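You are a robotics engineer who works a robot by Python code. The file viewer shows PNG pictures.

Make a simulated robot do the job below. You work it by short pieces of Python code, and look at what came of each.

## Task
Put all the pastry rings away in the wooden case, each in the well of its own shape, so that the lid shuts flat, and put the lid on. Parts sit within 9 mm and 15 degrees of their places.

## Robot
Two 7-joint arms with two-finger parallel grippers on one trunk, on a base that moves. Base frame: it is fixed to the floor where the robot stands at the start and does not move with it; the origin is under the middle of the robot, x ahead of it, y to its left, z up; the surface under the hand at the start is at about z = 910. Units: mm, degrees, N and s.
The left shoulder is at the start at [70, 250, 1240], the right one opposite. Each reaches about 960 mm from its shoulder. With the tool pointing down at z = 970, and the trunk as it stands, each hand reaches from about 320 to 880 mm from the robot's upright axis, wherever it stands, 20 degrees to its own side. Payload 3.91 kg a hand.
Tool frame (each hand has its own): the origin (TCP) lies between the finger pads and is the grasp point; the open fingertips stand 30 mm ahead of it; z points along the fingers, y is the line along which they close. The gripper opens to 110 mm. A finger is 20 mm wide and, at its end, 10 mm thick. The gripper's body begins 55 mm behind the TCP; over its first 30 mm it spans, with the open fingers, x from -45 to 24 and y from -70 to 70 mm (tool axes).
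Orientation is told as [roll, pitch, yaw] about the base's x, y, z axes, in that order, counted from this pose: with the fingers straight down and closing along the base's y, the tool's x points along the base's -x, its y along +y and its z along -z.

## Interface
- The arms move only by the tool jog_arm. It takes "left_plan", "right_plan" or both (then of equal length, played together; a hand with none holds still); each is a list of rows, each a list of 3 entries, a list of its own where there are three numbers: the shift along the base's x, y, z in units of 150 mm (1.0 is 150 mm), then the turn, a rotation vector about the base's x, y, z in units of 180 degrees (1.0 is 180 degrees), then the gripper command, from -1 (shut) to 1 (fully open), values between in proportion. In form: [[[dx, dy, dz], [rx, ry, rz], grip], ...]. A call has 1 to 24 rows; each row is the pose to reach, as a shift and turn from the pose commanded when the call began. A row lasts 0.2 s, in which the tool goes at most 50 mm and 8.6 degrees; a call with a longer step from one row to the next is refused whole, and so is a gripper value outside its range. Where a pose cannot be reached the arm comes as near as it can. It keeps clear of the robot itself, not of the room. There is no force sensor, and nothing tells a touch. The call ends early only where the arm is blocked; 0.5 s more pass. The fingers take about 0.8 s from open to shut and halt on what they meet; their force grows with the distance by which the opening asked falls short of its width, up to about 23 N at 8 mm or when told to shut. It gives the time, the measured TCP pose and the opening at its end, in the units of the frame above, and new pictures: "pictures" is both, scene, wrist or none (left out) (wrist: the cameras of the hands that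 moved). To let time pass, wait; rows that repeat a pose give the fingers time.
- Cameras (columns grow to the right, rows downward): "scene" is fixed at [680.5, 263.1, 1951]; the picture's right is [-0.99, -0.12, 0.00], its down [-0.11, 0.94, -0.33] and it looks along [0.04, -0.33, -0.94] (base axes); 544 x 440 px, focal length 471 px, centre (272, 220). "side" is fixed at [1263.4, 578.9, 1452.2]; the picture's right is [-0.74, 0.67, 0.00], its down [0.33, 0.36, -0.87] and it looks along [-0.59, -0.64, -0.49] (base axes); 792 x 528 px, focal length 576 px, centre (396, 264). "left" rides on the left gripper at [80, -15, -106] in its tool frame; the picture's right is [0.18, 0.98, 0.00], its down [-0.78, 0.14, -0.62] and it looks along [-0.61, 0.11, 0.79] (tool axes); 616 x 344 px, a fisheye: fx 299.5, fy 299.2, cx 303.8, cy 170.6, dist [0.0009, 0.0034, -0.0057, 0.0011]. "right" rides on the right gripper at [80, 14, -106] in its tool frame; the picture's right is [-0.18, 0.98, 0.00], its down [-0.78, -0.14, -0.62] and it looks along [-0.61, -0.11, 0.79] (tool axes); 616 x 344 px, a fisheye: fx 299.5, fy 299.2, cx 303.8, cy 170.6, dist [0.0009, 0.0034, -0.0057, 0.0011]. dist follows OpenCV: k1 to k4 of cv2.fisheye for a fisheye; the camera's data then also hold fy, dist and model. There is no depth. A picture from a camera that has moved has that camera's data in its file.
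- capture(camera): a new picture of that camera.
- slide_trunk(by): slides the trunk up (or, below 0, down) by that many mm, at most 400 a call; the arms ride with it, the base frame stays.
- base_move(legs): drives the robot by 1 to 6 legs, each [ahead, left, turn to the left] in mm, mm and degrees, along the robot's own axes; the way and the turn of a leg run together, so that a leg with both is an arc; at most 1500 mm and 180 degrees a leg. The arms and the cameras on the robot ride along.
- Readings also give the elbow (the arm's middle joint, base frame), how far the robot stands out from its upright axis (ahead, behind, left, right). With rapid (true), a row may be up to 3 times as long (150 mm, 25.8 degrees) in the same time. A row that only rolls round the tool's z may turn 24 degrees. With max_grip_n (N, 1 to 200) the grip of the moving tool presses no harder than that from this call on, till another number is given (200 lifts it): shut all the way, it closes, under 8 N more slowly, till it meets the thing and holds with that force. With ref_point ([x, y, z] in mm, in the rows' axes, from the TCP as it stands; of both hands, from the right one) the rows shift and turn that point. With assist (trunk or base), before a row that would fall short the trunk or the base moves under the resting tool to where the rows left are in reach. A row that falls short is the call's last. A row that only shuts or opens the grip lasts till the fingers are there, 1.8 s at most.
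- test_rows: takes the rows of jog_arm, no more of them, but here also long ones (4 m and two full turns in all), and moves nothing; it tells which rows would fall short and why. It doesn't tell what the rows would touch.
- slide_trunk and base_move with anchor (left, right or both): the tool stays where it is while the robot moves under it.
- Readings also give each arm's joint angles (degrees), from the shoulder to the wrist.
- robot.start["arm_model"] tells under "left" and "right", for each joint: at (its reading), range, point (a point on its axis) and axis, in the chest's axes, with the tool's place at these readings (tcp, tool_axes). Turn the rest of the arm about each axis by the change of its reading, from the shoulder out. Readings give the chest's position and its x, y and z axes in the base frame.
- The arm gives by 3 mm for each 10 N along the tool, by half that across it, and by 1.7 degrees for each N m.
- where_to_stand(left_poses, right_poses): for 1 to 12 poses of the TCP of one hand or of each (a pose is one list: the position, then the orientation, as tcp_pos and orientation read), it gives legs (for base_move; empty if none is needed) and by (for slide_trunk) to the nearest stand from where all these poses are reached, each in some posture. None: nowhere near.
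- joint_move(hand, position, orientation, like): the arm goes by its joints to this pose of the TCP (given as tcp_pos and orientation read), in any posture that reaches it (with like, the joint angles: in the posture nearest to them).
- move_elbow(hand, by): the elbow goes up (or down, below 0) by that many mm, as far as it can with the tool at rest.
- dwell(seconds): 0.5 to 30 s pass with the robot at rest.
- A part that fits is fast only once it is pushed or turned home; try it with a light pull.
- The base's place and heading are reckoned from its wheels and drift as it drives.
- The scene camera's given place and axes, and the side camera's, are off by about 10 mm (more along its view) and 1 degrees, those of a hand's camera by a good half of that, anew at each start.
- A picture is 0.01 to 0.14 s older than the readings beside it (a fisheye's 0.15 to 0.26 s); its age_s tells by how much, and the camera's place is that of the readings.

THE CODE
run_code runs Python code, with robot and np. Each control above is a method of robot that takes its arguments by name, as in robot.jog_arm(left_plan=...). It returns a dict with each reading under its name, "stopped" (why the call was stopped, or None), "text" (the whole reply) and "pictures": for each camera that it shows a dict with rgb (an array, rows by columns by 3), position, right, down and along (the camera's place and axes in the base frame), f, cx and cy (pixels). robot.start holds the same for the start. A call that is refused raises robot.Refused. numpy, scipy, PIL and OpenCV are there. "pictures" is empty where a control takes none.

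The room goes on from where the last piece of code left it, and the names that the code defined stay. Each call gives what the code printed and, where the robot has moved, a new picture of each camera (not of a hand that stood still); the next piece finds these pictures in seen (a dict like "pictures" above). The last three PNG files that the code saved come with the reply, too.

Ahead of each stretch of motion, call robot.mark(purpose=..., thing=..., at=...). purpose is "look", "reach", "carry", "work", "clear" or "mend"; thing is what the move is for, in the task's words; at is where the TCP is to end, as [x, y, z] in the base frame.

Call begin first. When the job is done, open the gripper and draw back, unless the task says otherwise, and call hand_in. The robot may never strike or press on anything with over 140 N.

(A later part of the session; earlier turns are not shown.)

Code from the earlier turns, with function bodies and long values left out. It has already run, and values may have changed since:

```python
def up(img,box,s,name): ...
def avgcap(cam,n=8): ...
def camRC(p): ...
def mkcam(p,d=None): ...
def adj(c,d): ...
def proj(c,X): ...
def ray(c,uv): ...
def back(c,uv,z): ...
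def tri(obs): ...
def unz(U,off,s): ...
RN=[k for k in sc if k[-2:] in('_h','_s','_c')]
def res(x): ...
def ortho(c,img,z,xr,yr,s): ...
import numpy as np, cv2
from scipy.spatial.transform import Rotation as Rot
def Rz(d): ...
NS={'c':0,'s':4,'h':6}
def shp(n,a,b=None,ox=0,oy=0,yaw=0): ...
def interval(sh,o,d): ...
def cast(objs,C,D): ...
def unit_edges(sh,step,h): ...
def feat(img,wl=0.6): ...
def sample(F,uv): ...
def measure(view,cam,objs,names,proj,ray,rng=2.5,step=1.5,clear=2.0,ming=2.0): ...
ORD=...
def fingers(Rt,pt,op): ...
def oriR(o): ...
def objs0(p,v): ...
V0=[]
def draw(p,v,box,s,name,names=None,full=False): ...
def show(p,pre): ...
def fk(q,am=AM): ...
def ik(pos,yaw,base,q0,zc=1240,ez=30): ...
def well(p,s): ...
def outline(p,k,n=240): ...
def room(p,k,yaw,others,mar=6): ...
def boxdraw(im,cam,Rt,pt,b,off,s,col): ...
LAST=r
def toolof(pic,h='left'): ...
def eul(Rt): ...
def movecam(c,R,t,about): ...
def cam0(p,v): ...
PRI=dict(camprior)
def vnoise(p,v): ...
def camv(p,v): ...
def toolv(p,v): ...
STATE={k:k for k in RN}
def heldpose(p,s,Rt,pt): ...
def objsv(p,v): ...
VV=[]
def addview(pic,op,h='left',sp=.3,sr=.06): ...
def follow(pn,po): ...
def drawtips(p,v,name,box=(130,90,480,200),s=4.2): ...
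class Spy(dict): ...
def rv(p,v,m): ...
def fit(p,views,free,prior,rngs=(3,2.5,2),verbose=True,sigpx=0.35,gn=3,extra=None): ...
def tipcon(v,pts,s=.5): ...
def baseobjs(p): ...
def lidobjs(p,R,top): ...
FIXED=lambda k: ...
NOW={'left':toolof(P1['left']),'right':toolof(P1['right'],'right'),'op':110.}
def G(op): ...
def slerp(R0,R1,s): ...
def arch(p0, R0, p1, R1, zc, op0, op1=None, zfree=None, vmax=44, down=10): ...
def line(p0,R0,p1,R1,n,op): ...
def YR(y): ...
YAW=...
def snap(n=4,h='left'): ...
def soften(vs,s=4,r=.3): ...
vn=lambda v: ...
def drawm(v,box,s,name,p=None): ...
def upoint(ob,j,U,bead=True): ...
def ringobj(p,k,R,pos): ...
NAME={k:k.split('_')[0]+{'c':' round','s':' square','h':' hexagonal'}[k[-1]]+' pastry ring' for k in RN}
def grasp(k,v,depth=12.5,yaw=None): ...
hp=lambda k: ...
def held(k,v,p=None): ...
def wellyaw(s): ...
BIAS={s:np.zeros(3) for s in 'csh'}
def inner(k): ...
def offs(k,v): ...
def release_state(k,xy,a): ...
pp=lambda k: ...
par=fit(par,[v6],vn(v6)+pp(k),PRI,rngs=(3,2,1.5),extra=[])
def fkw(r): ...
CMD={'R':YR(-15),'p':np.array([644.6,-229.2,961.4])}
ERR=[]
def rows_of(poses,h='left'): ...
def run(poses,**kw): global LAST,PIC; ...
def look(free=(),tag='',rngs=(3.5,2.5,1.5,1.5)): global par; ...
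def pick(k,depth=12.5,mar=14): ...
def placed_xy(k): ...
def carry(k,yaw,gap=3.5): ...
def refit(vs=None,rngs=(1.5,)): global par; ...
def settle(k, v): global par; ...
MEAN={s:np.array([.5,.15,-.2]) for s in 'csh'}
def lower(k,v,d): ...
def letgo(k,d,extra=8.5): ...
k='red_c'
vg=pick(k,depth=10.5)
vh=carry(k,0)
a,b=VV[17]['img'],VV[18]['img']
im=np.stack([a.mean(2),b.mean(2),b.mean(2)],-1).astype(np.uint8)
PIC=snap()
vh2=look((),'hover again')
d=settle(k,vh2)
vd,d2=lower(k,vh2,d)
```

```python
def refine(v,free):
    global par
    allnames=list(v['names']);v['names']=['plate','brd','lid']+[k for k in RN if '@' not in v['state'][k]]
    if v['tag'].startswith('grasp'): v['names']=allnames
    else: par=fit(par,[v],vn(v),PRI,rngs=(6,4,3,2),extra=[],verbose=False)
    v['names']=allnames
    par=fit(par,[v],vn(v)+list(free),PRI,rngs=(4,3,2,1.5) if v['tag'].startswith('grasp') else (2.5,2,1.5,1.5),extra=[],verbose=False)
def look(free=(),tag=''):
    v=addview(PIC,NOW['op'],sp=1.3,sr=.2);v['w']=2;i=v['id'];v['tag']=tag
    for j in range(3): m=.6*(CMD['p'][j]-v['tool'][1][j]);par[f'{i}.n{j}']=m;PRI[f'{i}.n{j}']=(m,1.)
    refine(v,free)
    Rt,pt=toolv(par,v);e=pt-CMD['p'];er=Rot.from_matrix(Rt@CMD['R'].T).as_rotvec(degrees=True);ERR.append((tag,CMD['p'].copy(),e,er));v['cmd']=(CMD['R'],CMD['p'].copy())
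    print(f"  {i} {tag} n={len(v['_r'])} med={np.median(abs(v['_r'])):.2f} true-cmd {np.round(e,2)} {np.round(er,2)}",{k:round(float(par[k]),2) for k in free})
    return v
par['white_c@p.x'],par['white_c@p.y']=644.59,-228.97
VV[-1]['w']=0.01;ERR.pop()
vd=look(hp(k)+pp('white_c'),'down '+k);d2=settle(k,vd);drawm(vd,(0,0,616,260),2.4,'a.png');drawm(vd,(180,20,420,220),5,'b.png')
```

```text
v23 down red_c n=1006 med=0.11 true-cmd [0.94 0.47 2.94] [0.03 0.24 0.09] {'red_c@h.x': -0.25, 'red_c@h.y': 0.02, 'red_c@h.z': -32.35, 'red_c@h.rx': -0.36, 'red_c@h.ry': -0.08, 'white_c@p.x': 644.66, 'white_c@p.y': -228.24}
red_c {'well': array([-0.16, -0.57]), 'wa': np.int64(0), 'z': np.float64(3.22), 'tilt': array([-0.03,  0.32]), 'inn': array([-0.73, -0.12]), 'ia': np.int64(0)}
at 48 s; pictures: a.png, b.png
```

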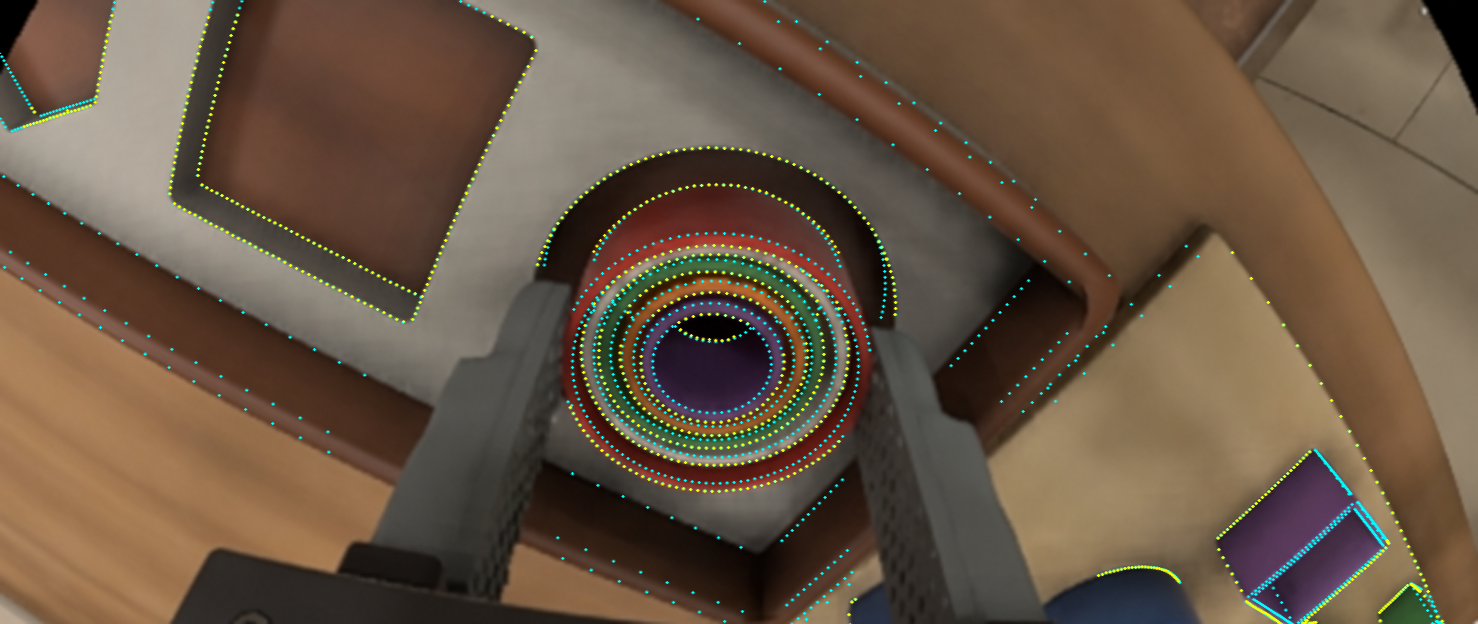

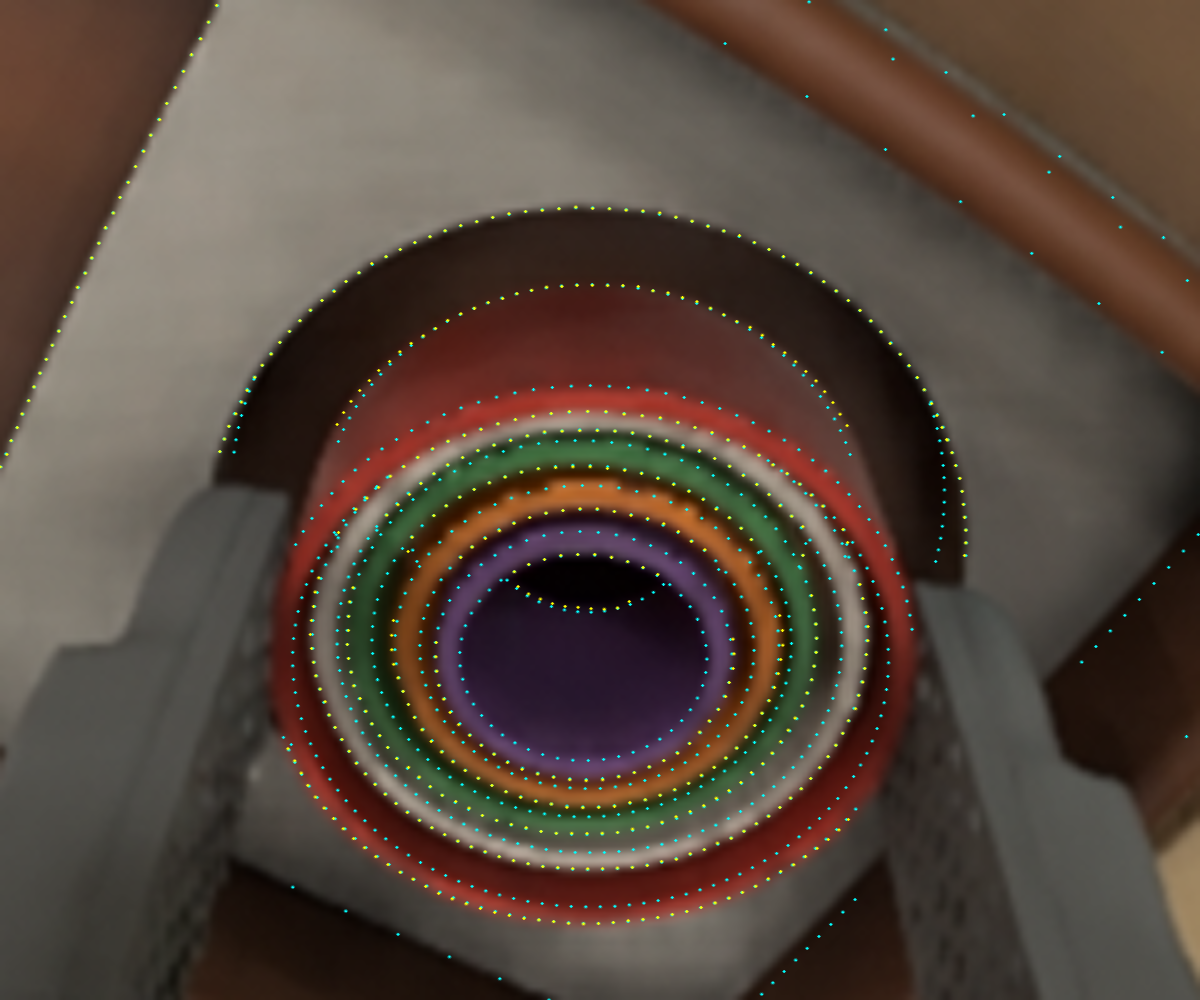

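```python
def lower(k,v,d):
    R0,p0=CMD['R'],CMD['p'].copy();op=NOW['cmd'];h=par['h'];inn=inner(k)
    dev=(toolv(par,v)[1]-p0)-MEAN[k[-1]]     # part of the arm's present error that will fade
    e1,a1=(d['inn'],d['ia']) if inn else (d['well'],d['wa']);e2,a2=d['well'],d['wa'];gap=d['z']-h
    near=np.linalg.norm(e1)+abs(np.radians(a1))*PRI[k+'.d'][0]*.4<1.05
    e1=e1+.6*dev[:2];e2=e2+.8*dev[:2];Z=d['z']-.8*dev[2]+.3;g=gap-.6*dev[2]
    steps=[(g+8,.3),(g+15,1),(Z-4,1),(Z,1)] if near else [(min(g*.2,1),0),(g+6,0),(g+12,1),(Z-7,1),(Z-2,1),(Z,1)]
    pl=[(p0+np.r_[e1+(e2-e1)*f,-z],Rz(a1+(a2-a1)*f)@R0,op) for z,f in steps]
    robot.mark(purpose='carry',thing=NAME[k],at=pl[-1][0].round().tolist())
    run(pl);hs=k+'@h';before={n:par[n] for n in hp(k)}
    PRI[hs+'.z']=(par[hs+'.z'],1.0);PRI[hs+'.ry']=(par[hs+'.ry'],1.5)
    v=look(hp(k)+(pp(inn) if inn else []),'down '+k)
    slip=max(abs(par[n]-before[n]) for n in before);d2=settle(k,v)
    d2['slip']=slip;d2['med']=np.median(abs(v['_r']));print('  slip',round(slip,2),'near',near);return v,d2
MEAN={s:np.array([.45,.3,.2]) for s in 'csh'};BIAS={s:MEAN[s].copy() for s in 'csh'}
vf=letgo('red_c',d2)
k='yellow_c';YAW[k]=7;vg=pick(k,depth=10.5,mar=13);vh=carry(k,10);d=settle(k,vh)
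drawm(vg,(180,20,420,220),5,'a.png');drawm(vh,(180,20,420,220),5,'b.png')
```

```text
rows 2 t 48.9 open 67.0 elbow [808.7, 107.1, 1163.0] q [79.2, 6.2, -92.3, 100.2, -101.0, 88.5, -60.4]
  v24 free red_c n=993 med=0.11 true-cmd [-0.06  0.66 -1.25] [0.36 0.2  0.14] {'red_c@p.x': 644.28, 'red_c@p.y': -227.67, 'white_c@p.x': 644.71, 'white_c@p.y': -228.29}
  off centre [-0.94  1.02] 
rows 17 t 53.0 open 67.2 elbow [750.8, 508.6, 1203.4] q [79.1, 67.2, -90.9, 119.5, -99.4, 82.9, -95.0]
  v25 grasp yellow_c n=759 med=0.24 true-cmd [-0.15  0.13 -1.6 ] [ 0.43 -0.15 -0.34] {'yellow_c@h.x': -0.84, 'yellow_c@h.y': 0.09, 'yellow_c@h.z': -31.37, 'yellow_c@h.rx': -0.48, 'yellow_c@h.ry': -0.02}
  bottom over board 0.36
rows 15 t 56.2 open 67.2 elbow [809.9, 107.2, 1178.6] q [81.3, 6.7, -90.2, 101.4, -98.6, 90.4, -50.5]
  v26 hover yellow_c n=950 med=0.12 true-cmd [1.32 1.   3.93] [ 0.19  0.25 -0.36] {'yellow_c@h.x': -1.03, 'yellow_c@h.y': 0.07, 'yellow_c@h.z': -30.89, 'yellow_c@h.rx': -0.41, 'yellow_c@h.ry': 0.33}
yellow_c {'well': array([ 0.29, -1.9 ]), 'wa': np.int64(0), 'z': np.float64(34.96), 'tilt': array([0.33, 0.16]), 'inn': array([-0.65, -0.88]), 'ia': np.int64(0)}
at 56 s; pictures: scene, left, side, a.png, b.png
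```

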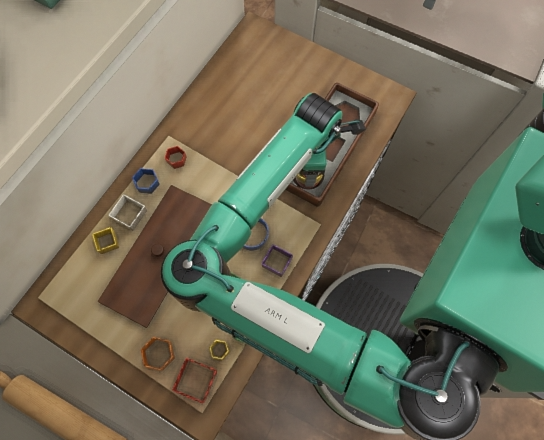

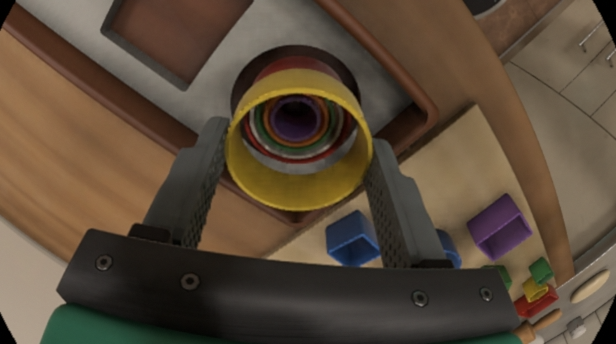

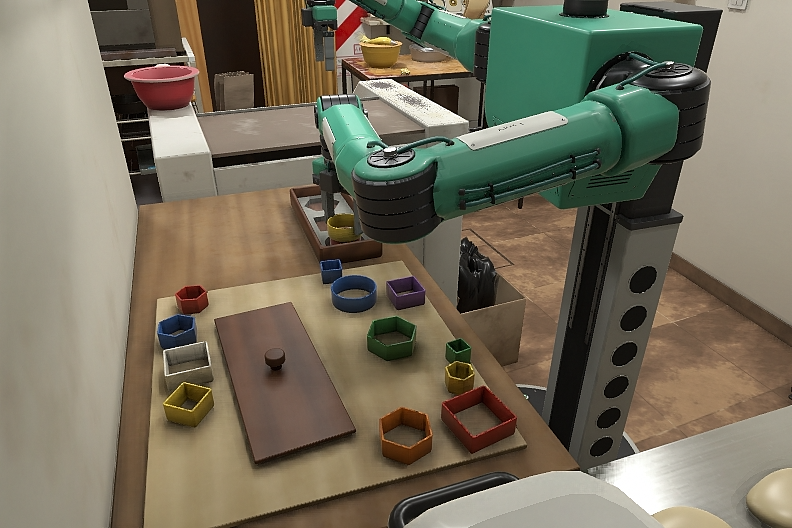

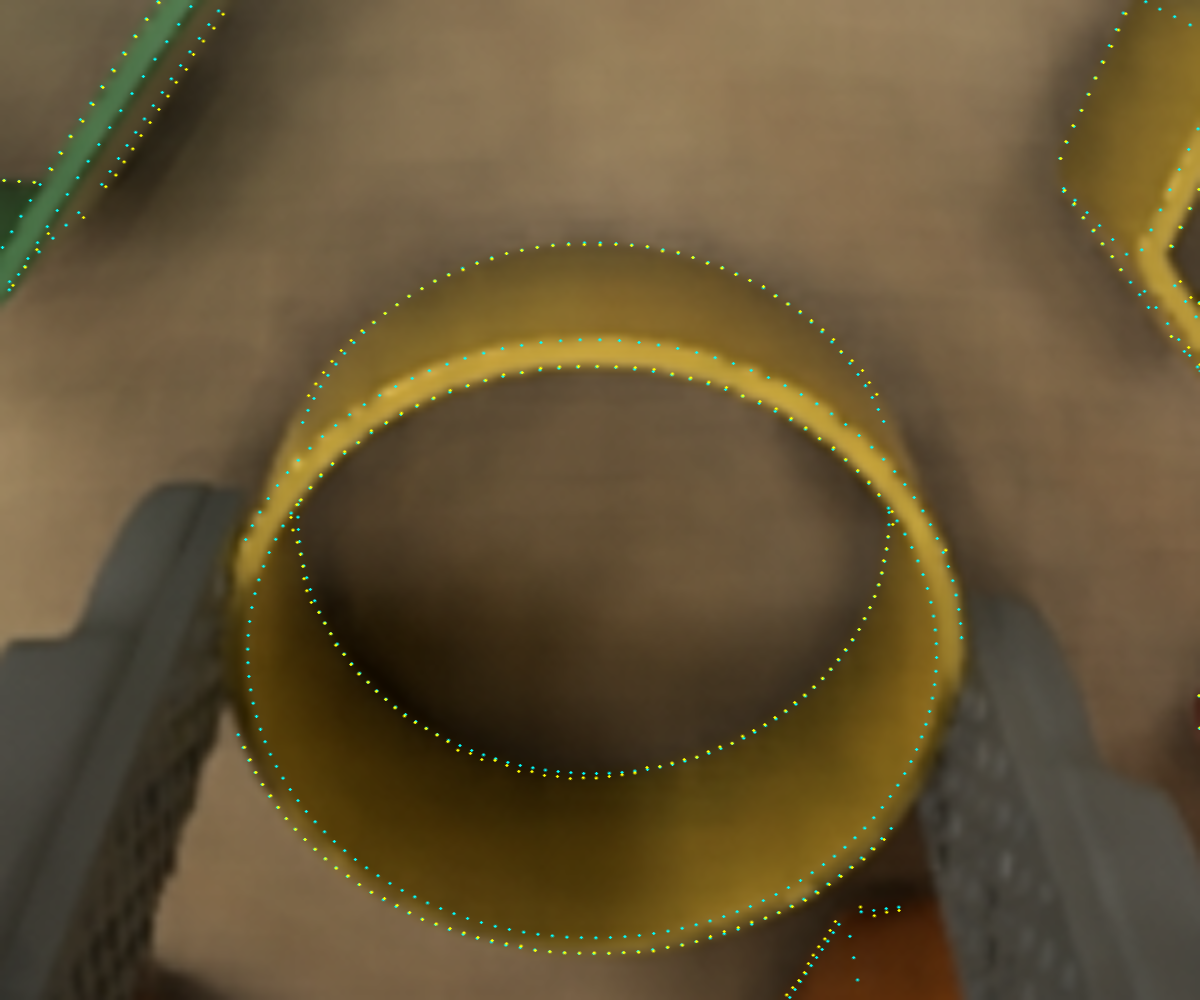

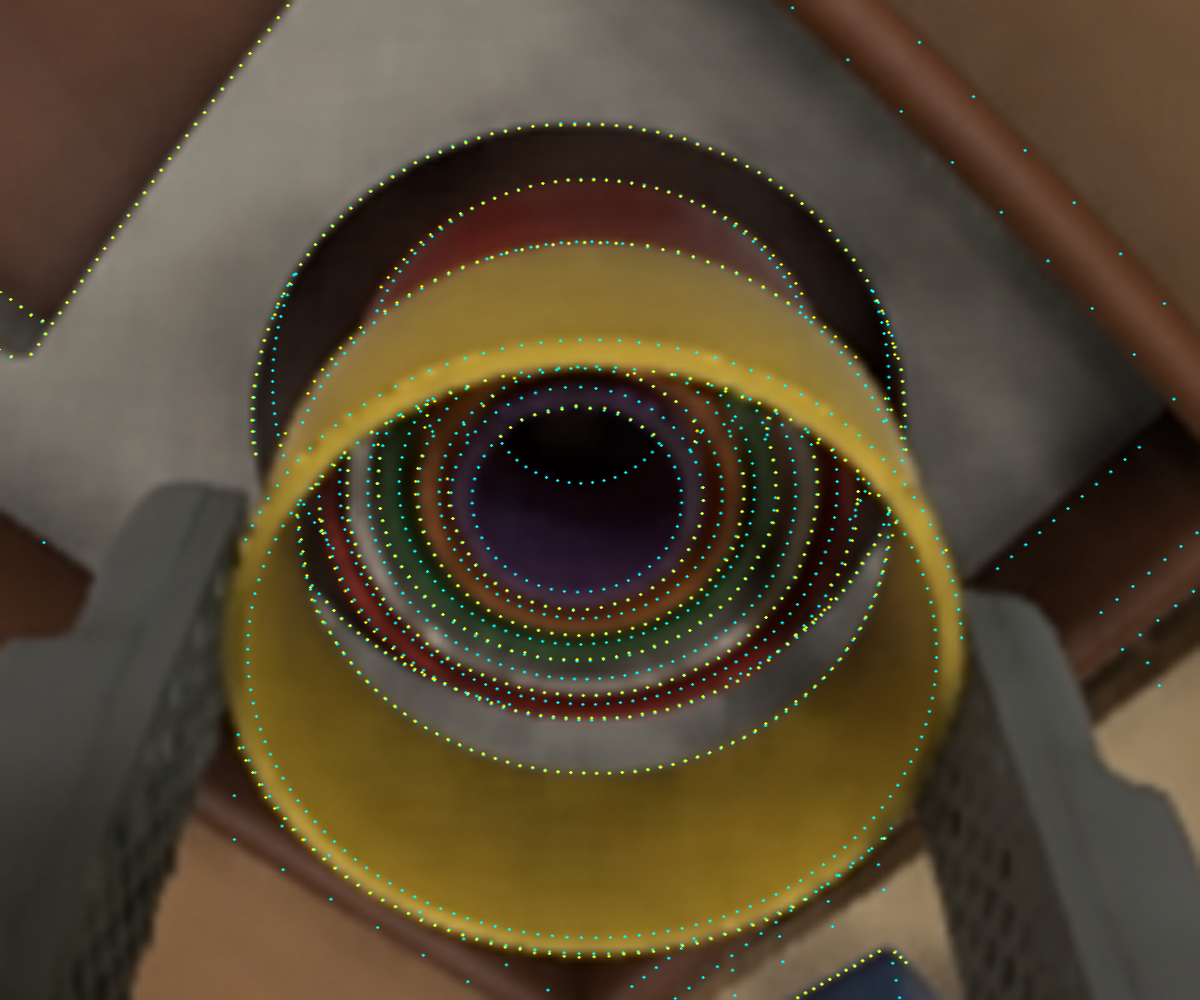

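```python
vd,d2=lower(k,vh,d);drawm(vd,(180,20,420,220),5,'a.png')
```

```text
rows 6 t 57.7 open 67.2 elbow [806.6, 109.7, 1165.8] q [79.3, 6.3, -92.3, 99.8, -101.0, 88.5, -51.2]
  v27 down yellow_c n=871 med=0.10 true-cmd [0.77 0.87 1.1 ] [ 0.14  0.27 -0.34] {'yellow_c@h.x': -1.31, 'yellow_c@h.y': 0.1, 'yellow_c@h.z': -30.5, 'yellow_c@h.rx': -0.42, 'yellow_c@h.ry': 0.35, 'red_c@p.x': 644.7, 'red_c@p.y': -227.77}
yellow_c {'well': array([ 0.11, -0.38]), 'wa': np.int64(0), 'z': np.float64(0.26), 'tilt': array([0.3 , 0.25]), 'inn': array([-0.42,  0.55]), 'ia': np.int64(0)}
  slip 0.81 near False
at 58 s; pictures: scene, left, side, a.png
```

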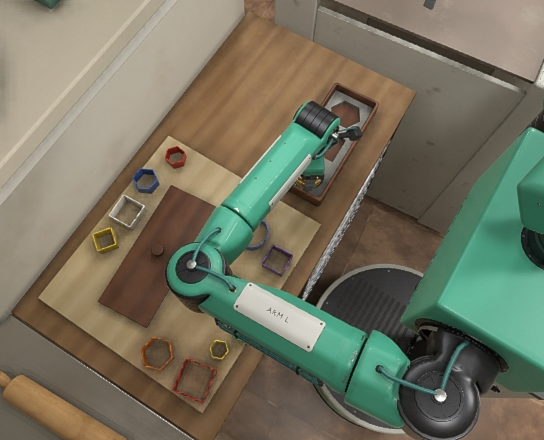

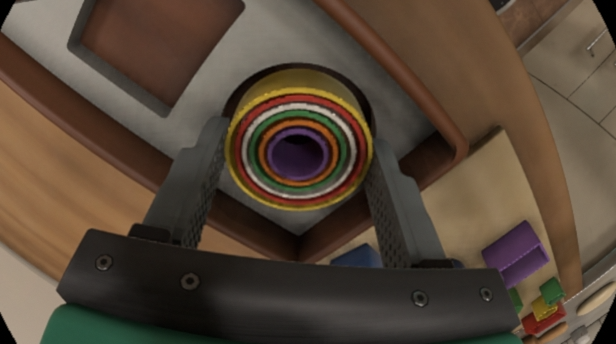

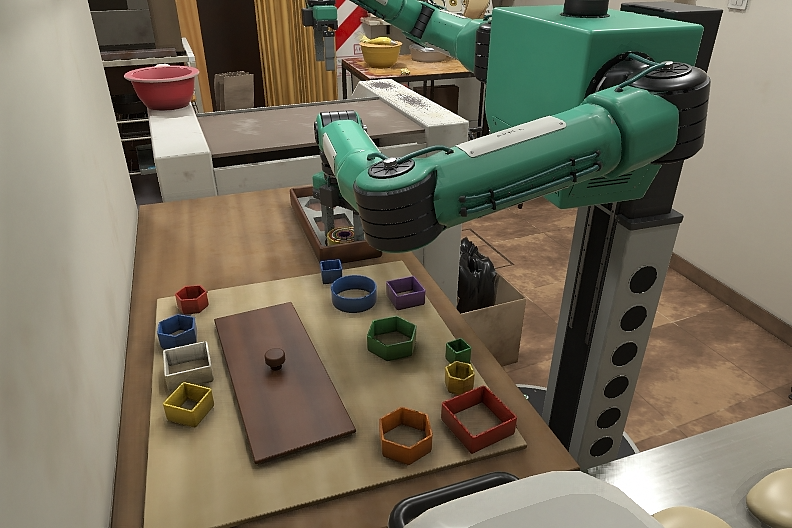

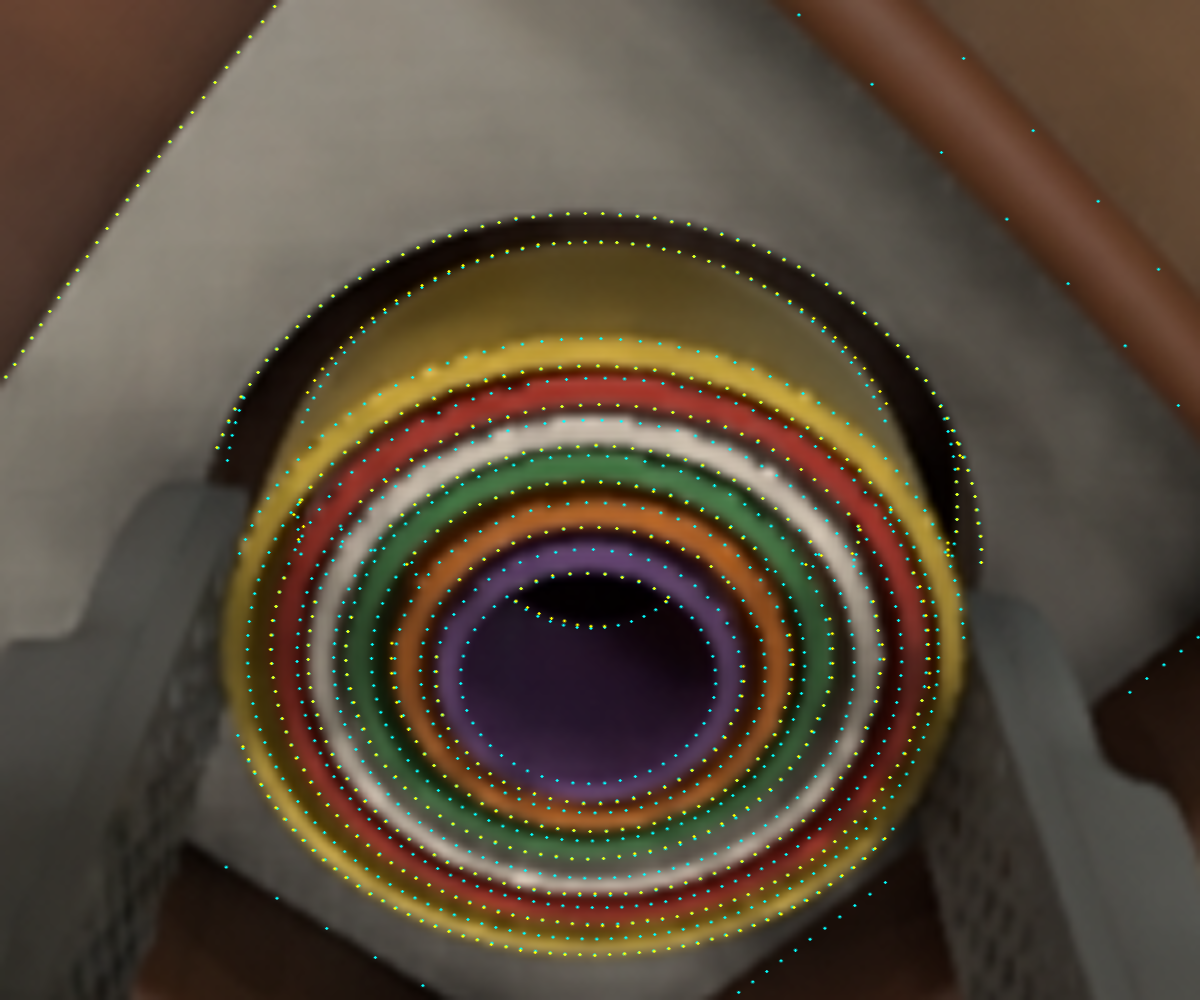

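```python
vf=letgo('yellow_c',d2)
k='blue_c';YAW[k]=9;print('room',room(par,k,9,[j for j in RN if STATE[j]==j],7))
vg=pick(k,depth=10.5,mar=14);vh=carry(k,18,gap=3.5);d=settle(k,vh)
drawm(vg,(180,20,420,220),5,'a.png');drawm(vh,(180,20,420,220),5,'b.png')
```

```text
rows 1 t 58.2 open 74.0 elbow [808.3, 107.6, 1163.7] q [79.2, 6.4, -92.4, 99.8, -101.2, 88.3, -51.2]
  v28 free yellow_c n=871 med=0.10 true-cmd [ 1.2   0.44 -0.72] [ 0.37  0.19 -0.25] {'yellow_c@p.x': 645.27, 'yellow_c@p.y': -228.25, 'red_c@p.x': 644.68, 'red_c@p.y': -227.68}
  off centre [0.05 0.44] 
room 13.739768959572691
rows 12 t 61.3 open 75.0 elbow [828.3, 301.1, 1175.2] q [78.9, 34.5, -90.8, 114.4, -101.0, 87.6, -65.9]
  v29 grasp blue_c n=796 med=0.15 true-cmd [ 0.22 -0.13 -2.07] [ 0.35  0.3  -0.25] {'blue_c@h.x': -0.08, 'blue_c@h.y': 0.12, 'blue_c@h.z': -31.23, 'blue_c@h.rx': -0.39, 'blue_c@h.ry': -0.31}
  bottom over board 0.04
rows 10 t 63.8 open 75.0 elbow [809.1, 107.6, 1179.7] q [81.9, 6.4, -90.4, 101.0, -98.1, 90.2, -42.5]
  v30 hover blue_c n=978 med=0.15 true-cmd [ 1.17 -0.46 -2.59] [ 0.18  0.2  -0.37] {'blue_c@h.x': -0.31, 'blue_c@h.y': 0.08, 'blue_c@h.z': -30.55, 'blue_c@h.rx': -0.44, 'blue_c@h.ry': -0.04}
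blue_c {'well': array([-0.54,  0.23]), 'wa': np.int64(0), 'z': np.float64(28.69), 'tilt': array([-0.15,  0.16]), 'inn': array([-0.49,  0.67]), 'ia': np.int64(0)}
at 64 s; pictures: scene, left, side, a.png, b.png
```

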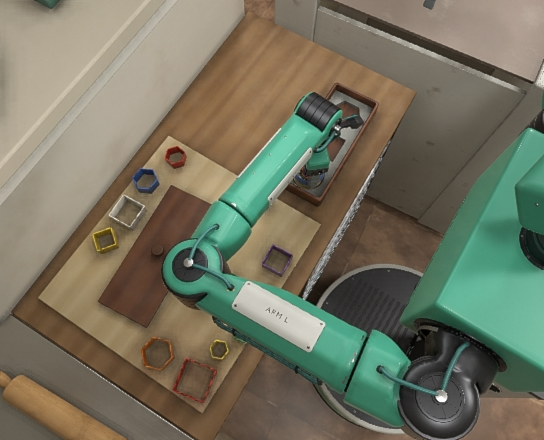

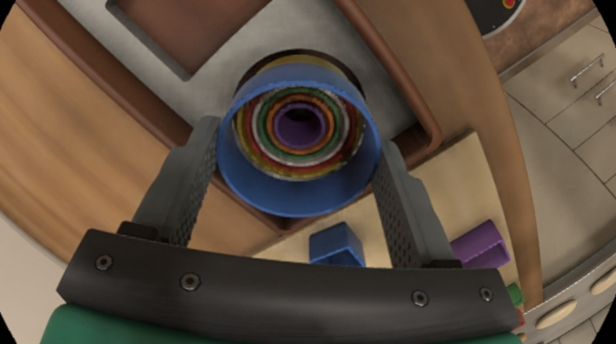

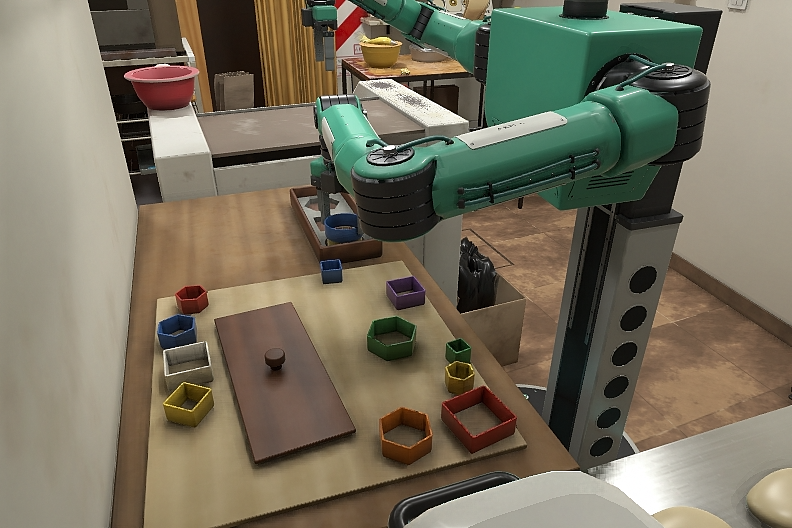

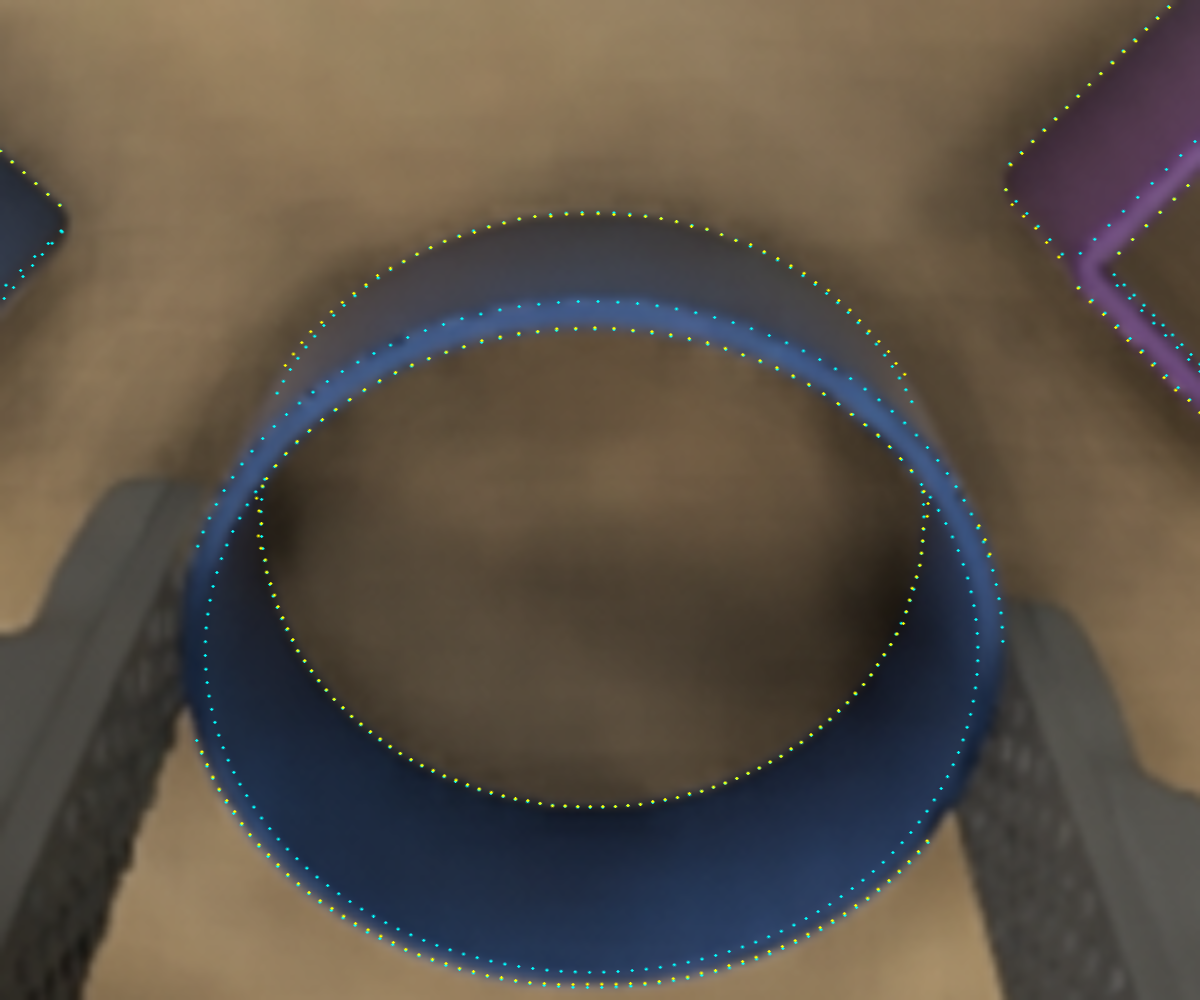

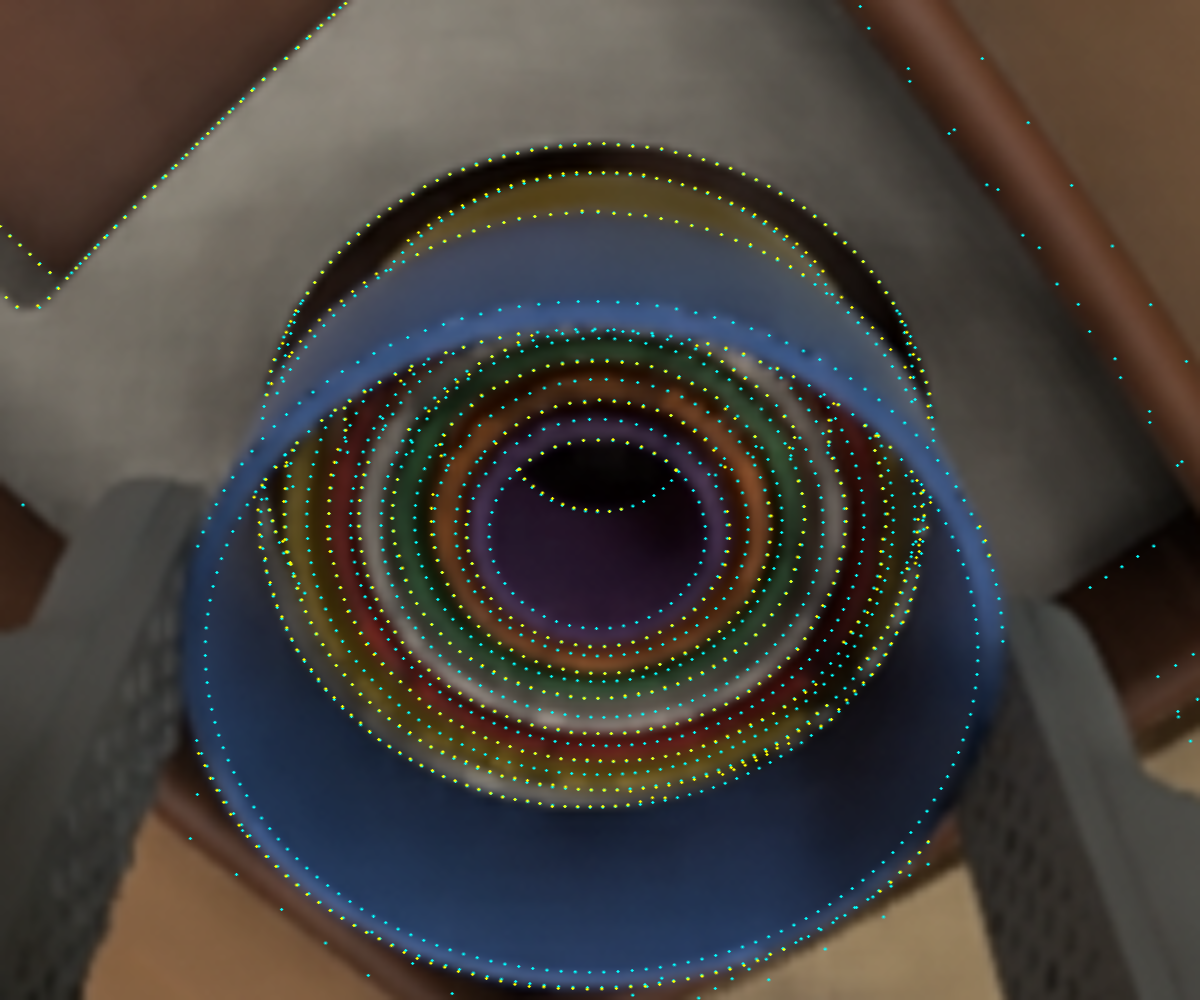

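```python
vd,d2=lower(k,vh,d);drawm(vd,(180,20,420,220),5,'a.png')
```

```text
rows 4 t 64.8 open 75.0 elbow [804.2, 108.6, 1166.4] q [79.8, 6.2, -92.5, 100.0, -100.6, 88.2, -43.0]
  v31 down blue_c n=870 med=0.12 true-cmd [ 0.84 -0.05  2.99] [ 0.23  0.22 -0.36] {'blue_c@h.x': -0.47, 'blue_c@h.y': 0.09, 'blue_c@h.z': -30.15, 'blue_c@h.rx': -0.26, 'blue_c@h.ry': 0.48, 'yellow_c@p.x': 645.39, 'yellow_c@p.y': -228.25}
blue_c {'well': array([-0.09,  0.14]), 'wa': np.int64(0), 'z': np.float64(3.43), 'tilt': array([0.23, 0.06]), 'inn': array([0.08, 0.58]), 'ia': np.int64(0)}
  slip 0.76 near True
at 65 s; pictures: scene, left, side, a.png
```

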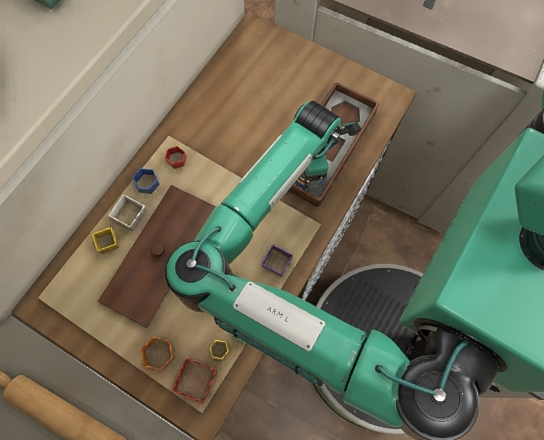

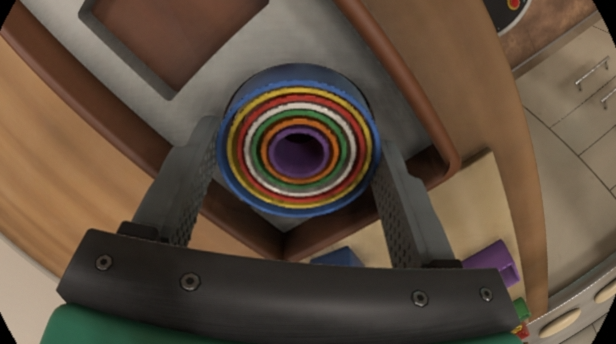

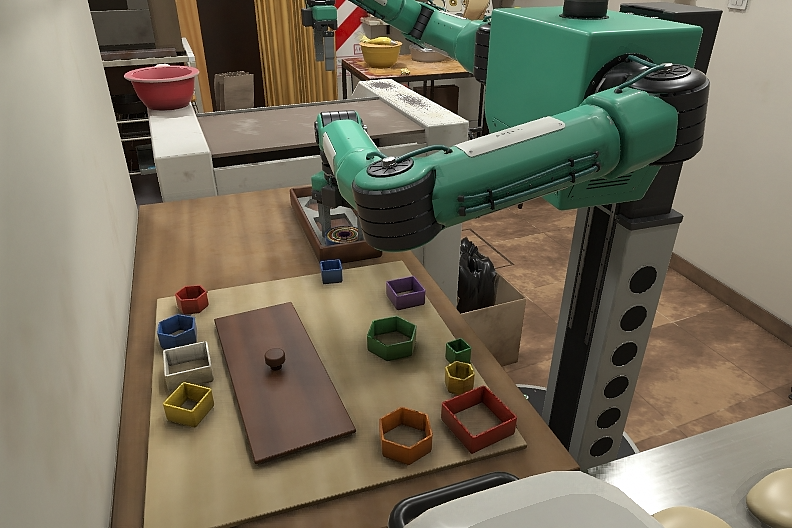

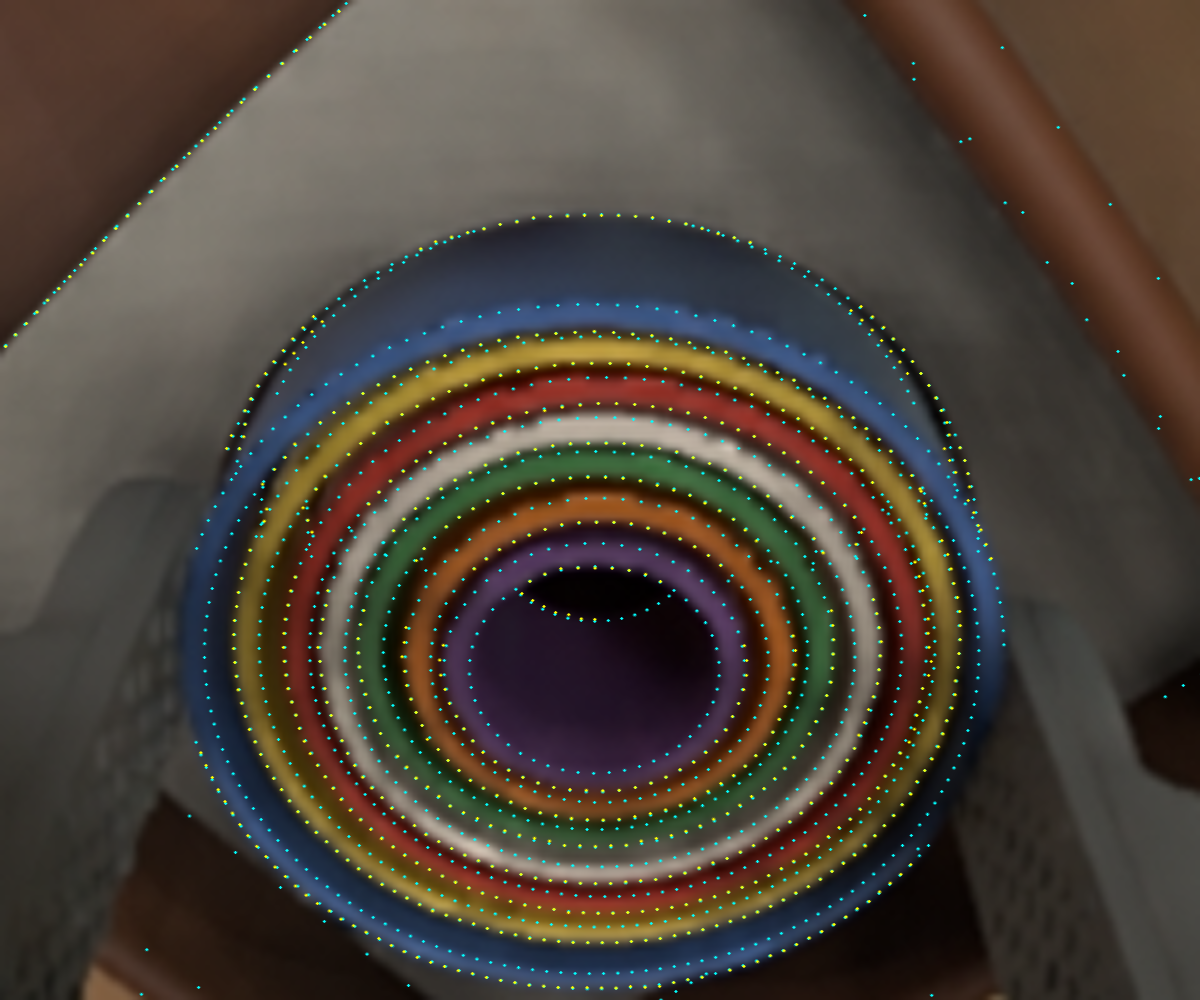

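```python
def letgo(k,d,extra=8.5):
    R0,p0=CMD['R'],CMD['p'].copy();pl=[]
    if d['z']>1.8: p0[2]-=max(.5,d['z']-2.5);pl=[(p0,R0,NOW['cmd'])]
    NOW['cmd']=PRI[k+'.d'][0]+extra
    robot.mark(purpose='clear',thing=NAME[k],at=p0.round().tolist())
    run(pl+[(p0,R0,NOW['cmd'])])
    release_state(k,d['bot'][:2],np.degrees(np.arctan2(d['R'][1,0],d['R'][0,0])) if k[-1]!='c' else 0)
    inn=inner(k);v=look(pp(k)+(pp(inn) if inn else []),'free '+k);n=NS[k[-1]]
    print('  off centre',np.round(placed_xy(k)-well(par,k[-1]),2),round((par[STATE[k]+'.a']-wellyaw(k[-1])+180/n)%(360/n)-180/n,2) if n else '')
    for nm in pp(k): PRI[nm]=(par[nm],1.)
    return v
vf=letgo('blue_c',d2,8);drawm(vf,(180,20,420,230),5,'a.png')
# refine the rings still on the board with all close views so far
keep=[v for v in VV if v.get('tag','').startswith(('grasp','hover')) and v['w']>.1]
refit(V0+VV[:6]+keep);show(par,['z','h','t','e.','case','left']+ORD['s']+ORD['h'])
onb=[j for j in RN if STATE[j]==j]
for k in ORD['s']+ORD['h']:
    n=NS[k[-1]];ys=[y for y in par[k+'.a']-90+np.arange(-6,7)*360/n if -70<y<60];print(k,[(round(y),round(room(par,k,y,onb,7))) for y in ys]);onb.remove(k)
```

```text
rows 2 t 65.7 open 81.5 elbow [804.8, 105.9, 1164.4] q [79.7, 6.1, -92.7, 99.9, -100.8, 88.1, -42.4]
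  v32 free blue_c n=829 med=0.14 true-cmd [ 0.35 -0.42  0.05] [0.27 0.14 0.1 ] {'blue_c@p.x': 644.95, 'blue_c@p.y': -229.18, 'yellow_c@p.x': 645.41, 'yellow_c@p.y': -228.24}
  off centre [-0.27 -0.49] 
refit 7 s
z {'b': 916.81}
h {'': 27.52}
t {'': 1.48}
e. {'o': 0.89, 'i': -0.03}
case {'.x': 607.21, '.y': -318.45, '.a': -22.86, '.W': 122.0, '.L': 309.0, '.t': 6.0, '.zp': 926.71, '.zf': 914.88, '.b': 5.0, '.r': 22.0}
left {'.0': 3.39, '.1': -5.07, '.2': 11.88, '.3': -0.52, '.4': 0.19, '.5': -0.76}
green_s {'.x': 744.38, '.y': 162.08, '.a': -13.71, '.d': 26.01}
blue_s {'.x': 740.4, '.y': -145.7, '.a': -30.91, '.d': 33.84}
yellow_s {'.x': 1077.4, '.y': 0.39, '.a': 29.7, '.d': 42.12}
purple_s {'.x': 690.01, '.y': -5.94, '.a': -21.35, '.d': 50.05}
white_s {'.x': 1044.32, '.y': -72.53, '.a': -21.15, '.d': 58.2}
red_s {'.x': 822.08, '.y': 265.64, '.a': -13.05, '.d': 66.06}
yellow_h {'.x': 783.77, '.y': 199.96, '.a': -32.34, '.d': 34.45}
red_h {'.x': 965.01, '.y': -227.05, '.a': -3.06, '.d': 41.77}
blue_h {'.x': 1021.71, '.y': -156.28, '.a': 31.81, '.d': 49.83}
orange_h {'.x': 908.7, '.y': 224.63, '.a': 24.63, '.d': 58.24}
green_h {'.x': 790.51, '.y': 71.05, '.a': 6.45, '.d': 65.87}
green_s [(-14, 7)]
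blue_s [(-31, 85), (59, 82)]
yellow_s [(-60, 14), (30, 18)]
purple_s [(-21, 48)]
white_s [(-21, 11)]
red_s [(-13, 6)]
yellow_h [(-62, 59), (-2, 56), (58, 67)]
red_h [(-33, 23), (27, 47)]
blue_h [(-58, 274), (2, 251)]
orange_h [(-65, 113), (-5, 112), (55, 151)]
green_h [(-24, 762), (36, 760)]
at 66 s; pictures: scene, left, side, a.png
```

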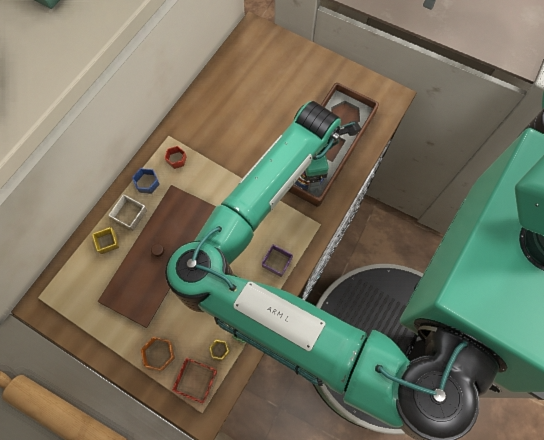

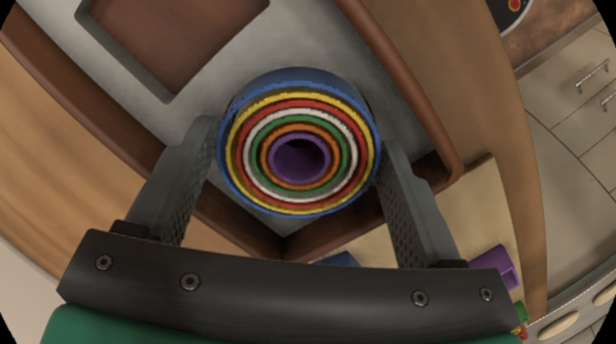

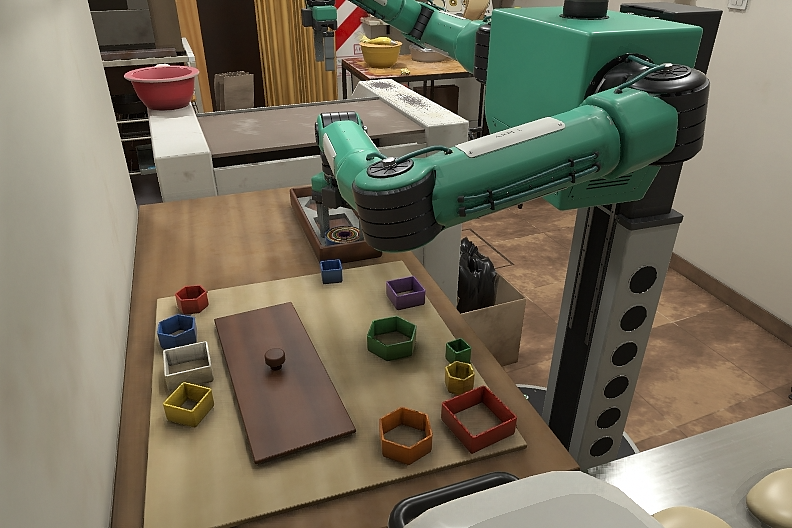

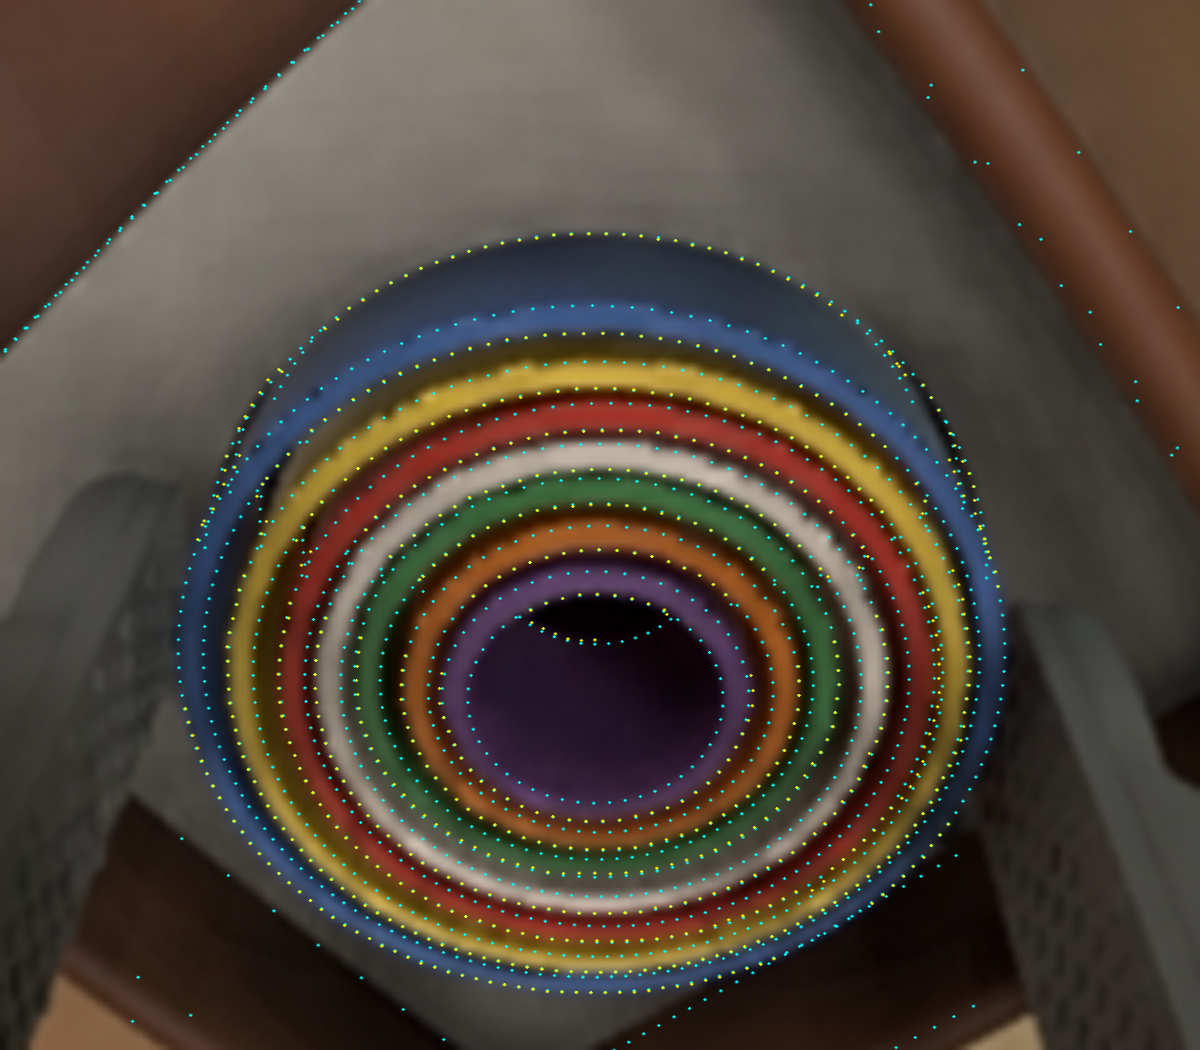

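```python
for j in RN:
    if STATE[j].endswith('@p'):
        for nm in pp(j): PRI[nm]=(par[nm],1.)
k='green_s';vg=pick(k,depth=12,mar=13);vh=carry(k,-23);d=settle(k,vh)
drawm(vg,(180,20,420,220),5,'a.png');drawm(vh,(0,0,616,260),2.4,'b.png')
```

```text
rows 17 t 70.0 open 27.2 elbow [726.4, 530.7, 1206.2] q [75.9, 71.8, -92.3, 136.4, -104.8, 82.5, -102.9]
  v33 grasp green_s n=452 med=0.14 true-cmd [-0.37  1.06 -0.89] [ 0.34  0.15 -0.06] {'green_s@h.x': 1.1, 'green_s@h.y': -0.11, 'green_s@h.z': -31.35, 'green_s@h.rx': -0.09, 'green_s@h.ry': -0.35, 'green_s@h.a': -0.12}
  bottom over board -0.48
rows 16 t 73.7 open 27.2 elbow [768.2, 21.9, 1191.6] q [83.5, -7.0, -91.8, 86.7, -96.6, 88.6, -83.6]
  v34 hover green_s n=1313 med=0.19 true-cmd [ 0.09  0.85 -1.57] [ 0.08 -0.33  0.2 ] {'green_s@h.x': 0.7, 'green_s@h.y': 0.01, 'green_s@h.z': -30.61, 'green_s@h.rx': -0.07, 'green_s@h.ry': -0.74, 'green_s@h.a': 0.15}
green_s {'well': array([ 0.26, -0.83]), 'wa': np.float64(-0.47), 'z': np.float64(29.86), 'tilt': array([-0.97,  0.25])}
at 74 s; pictures: scene, left, side, a.png, b.png
```

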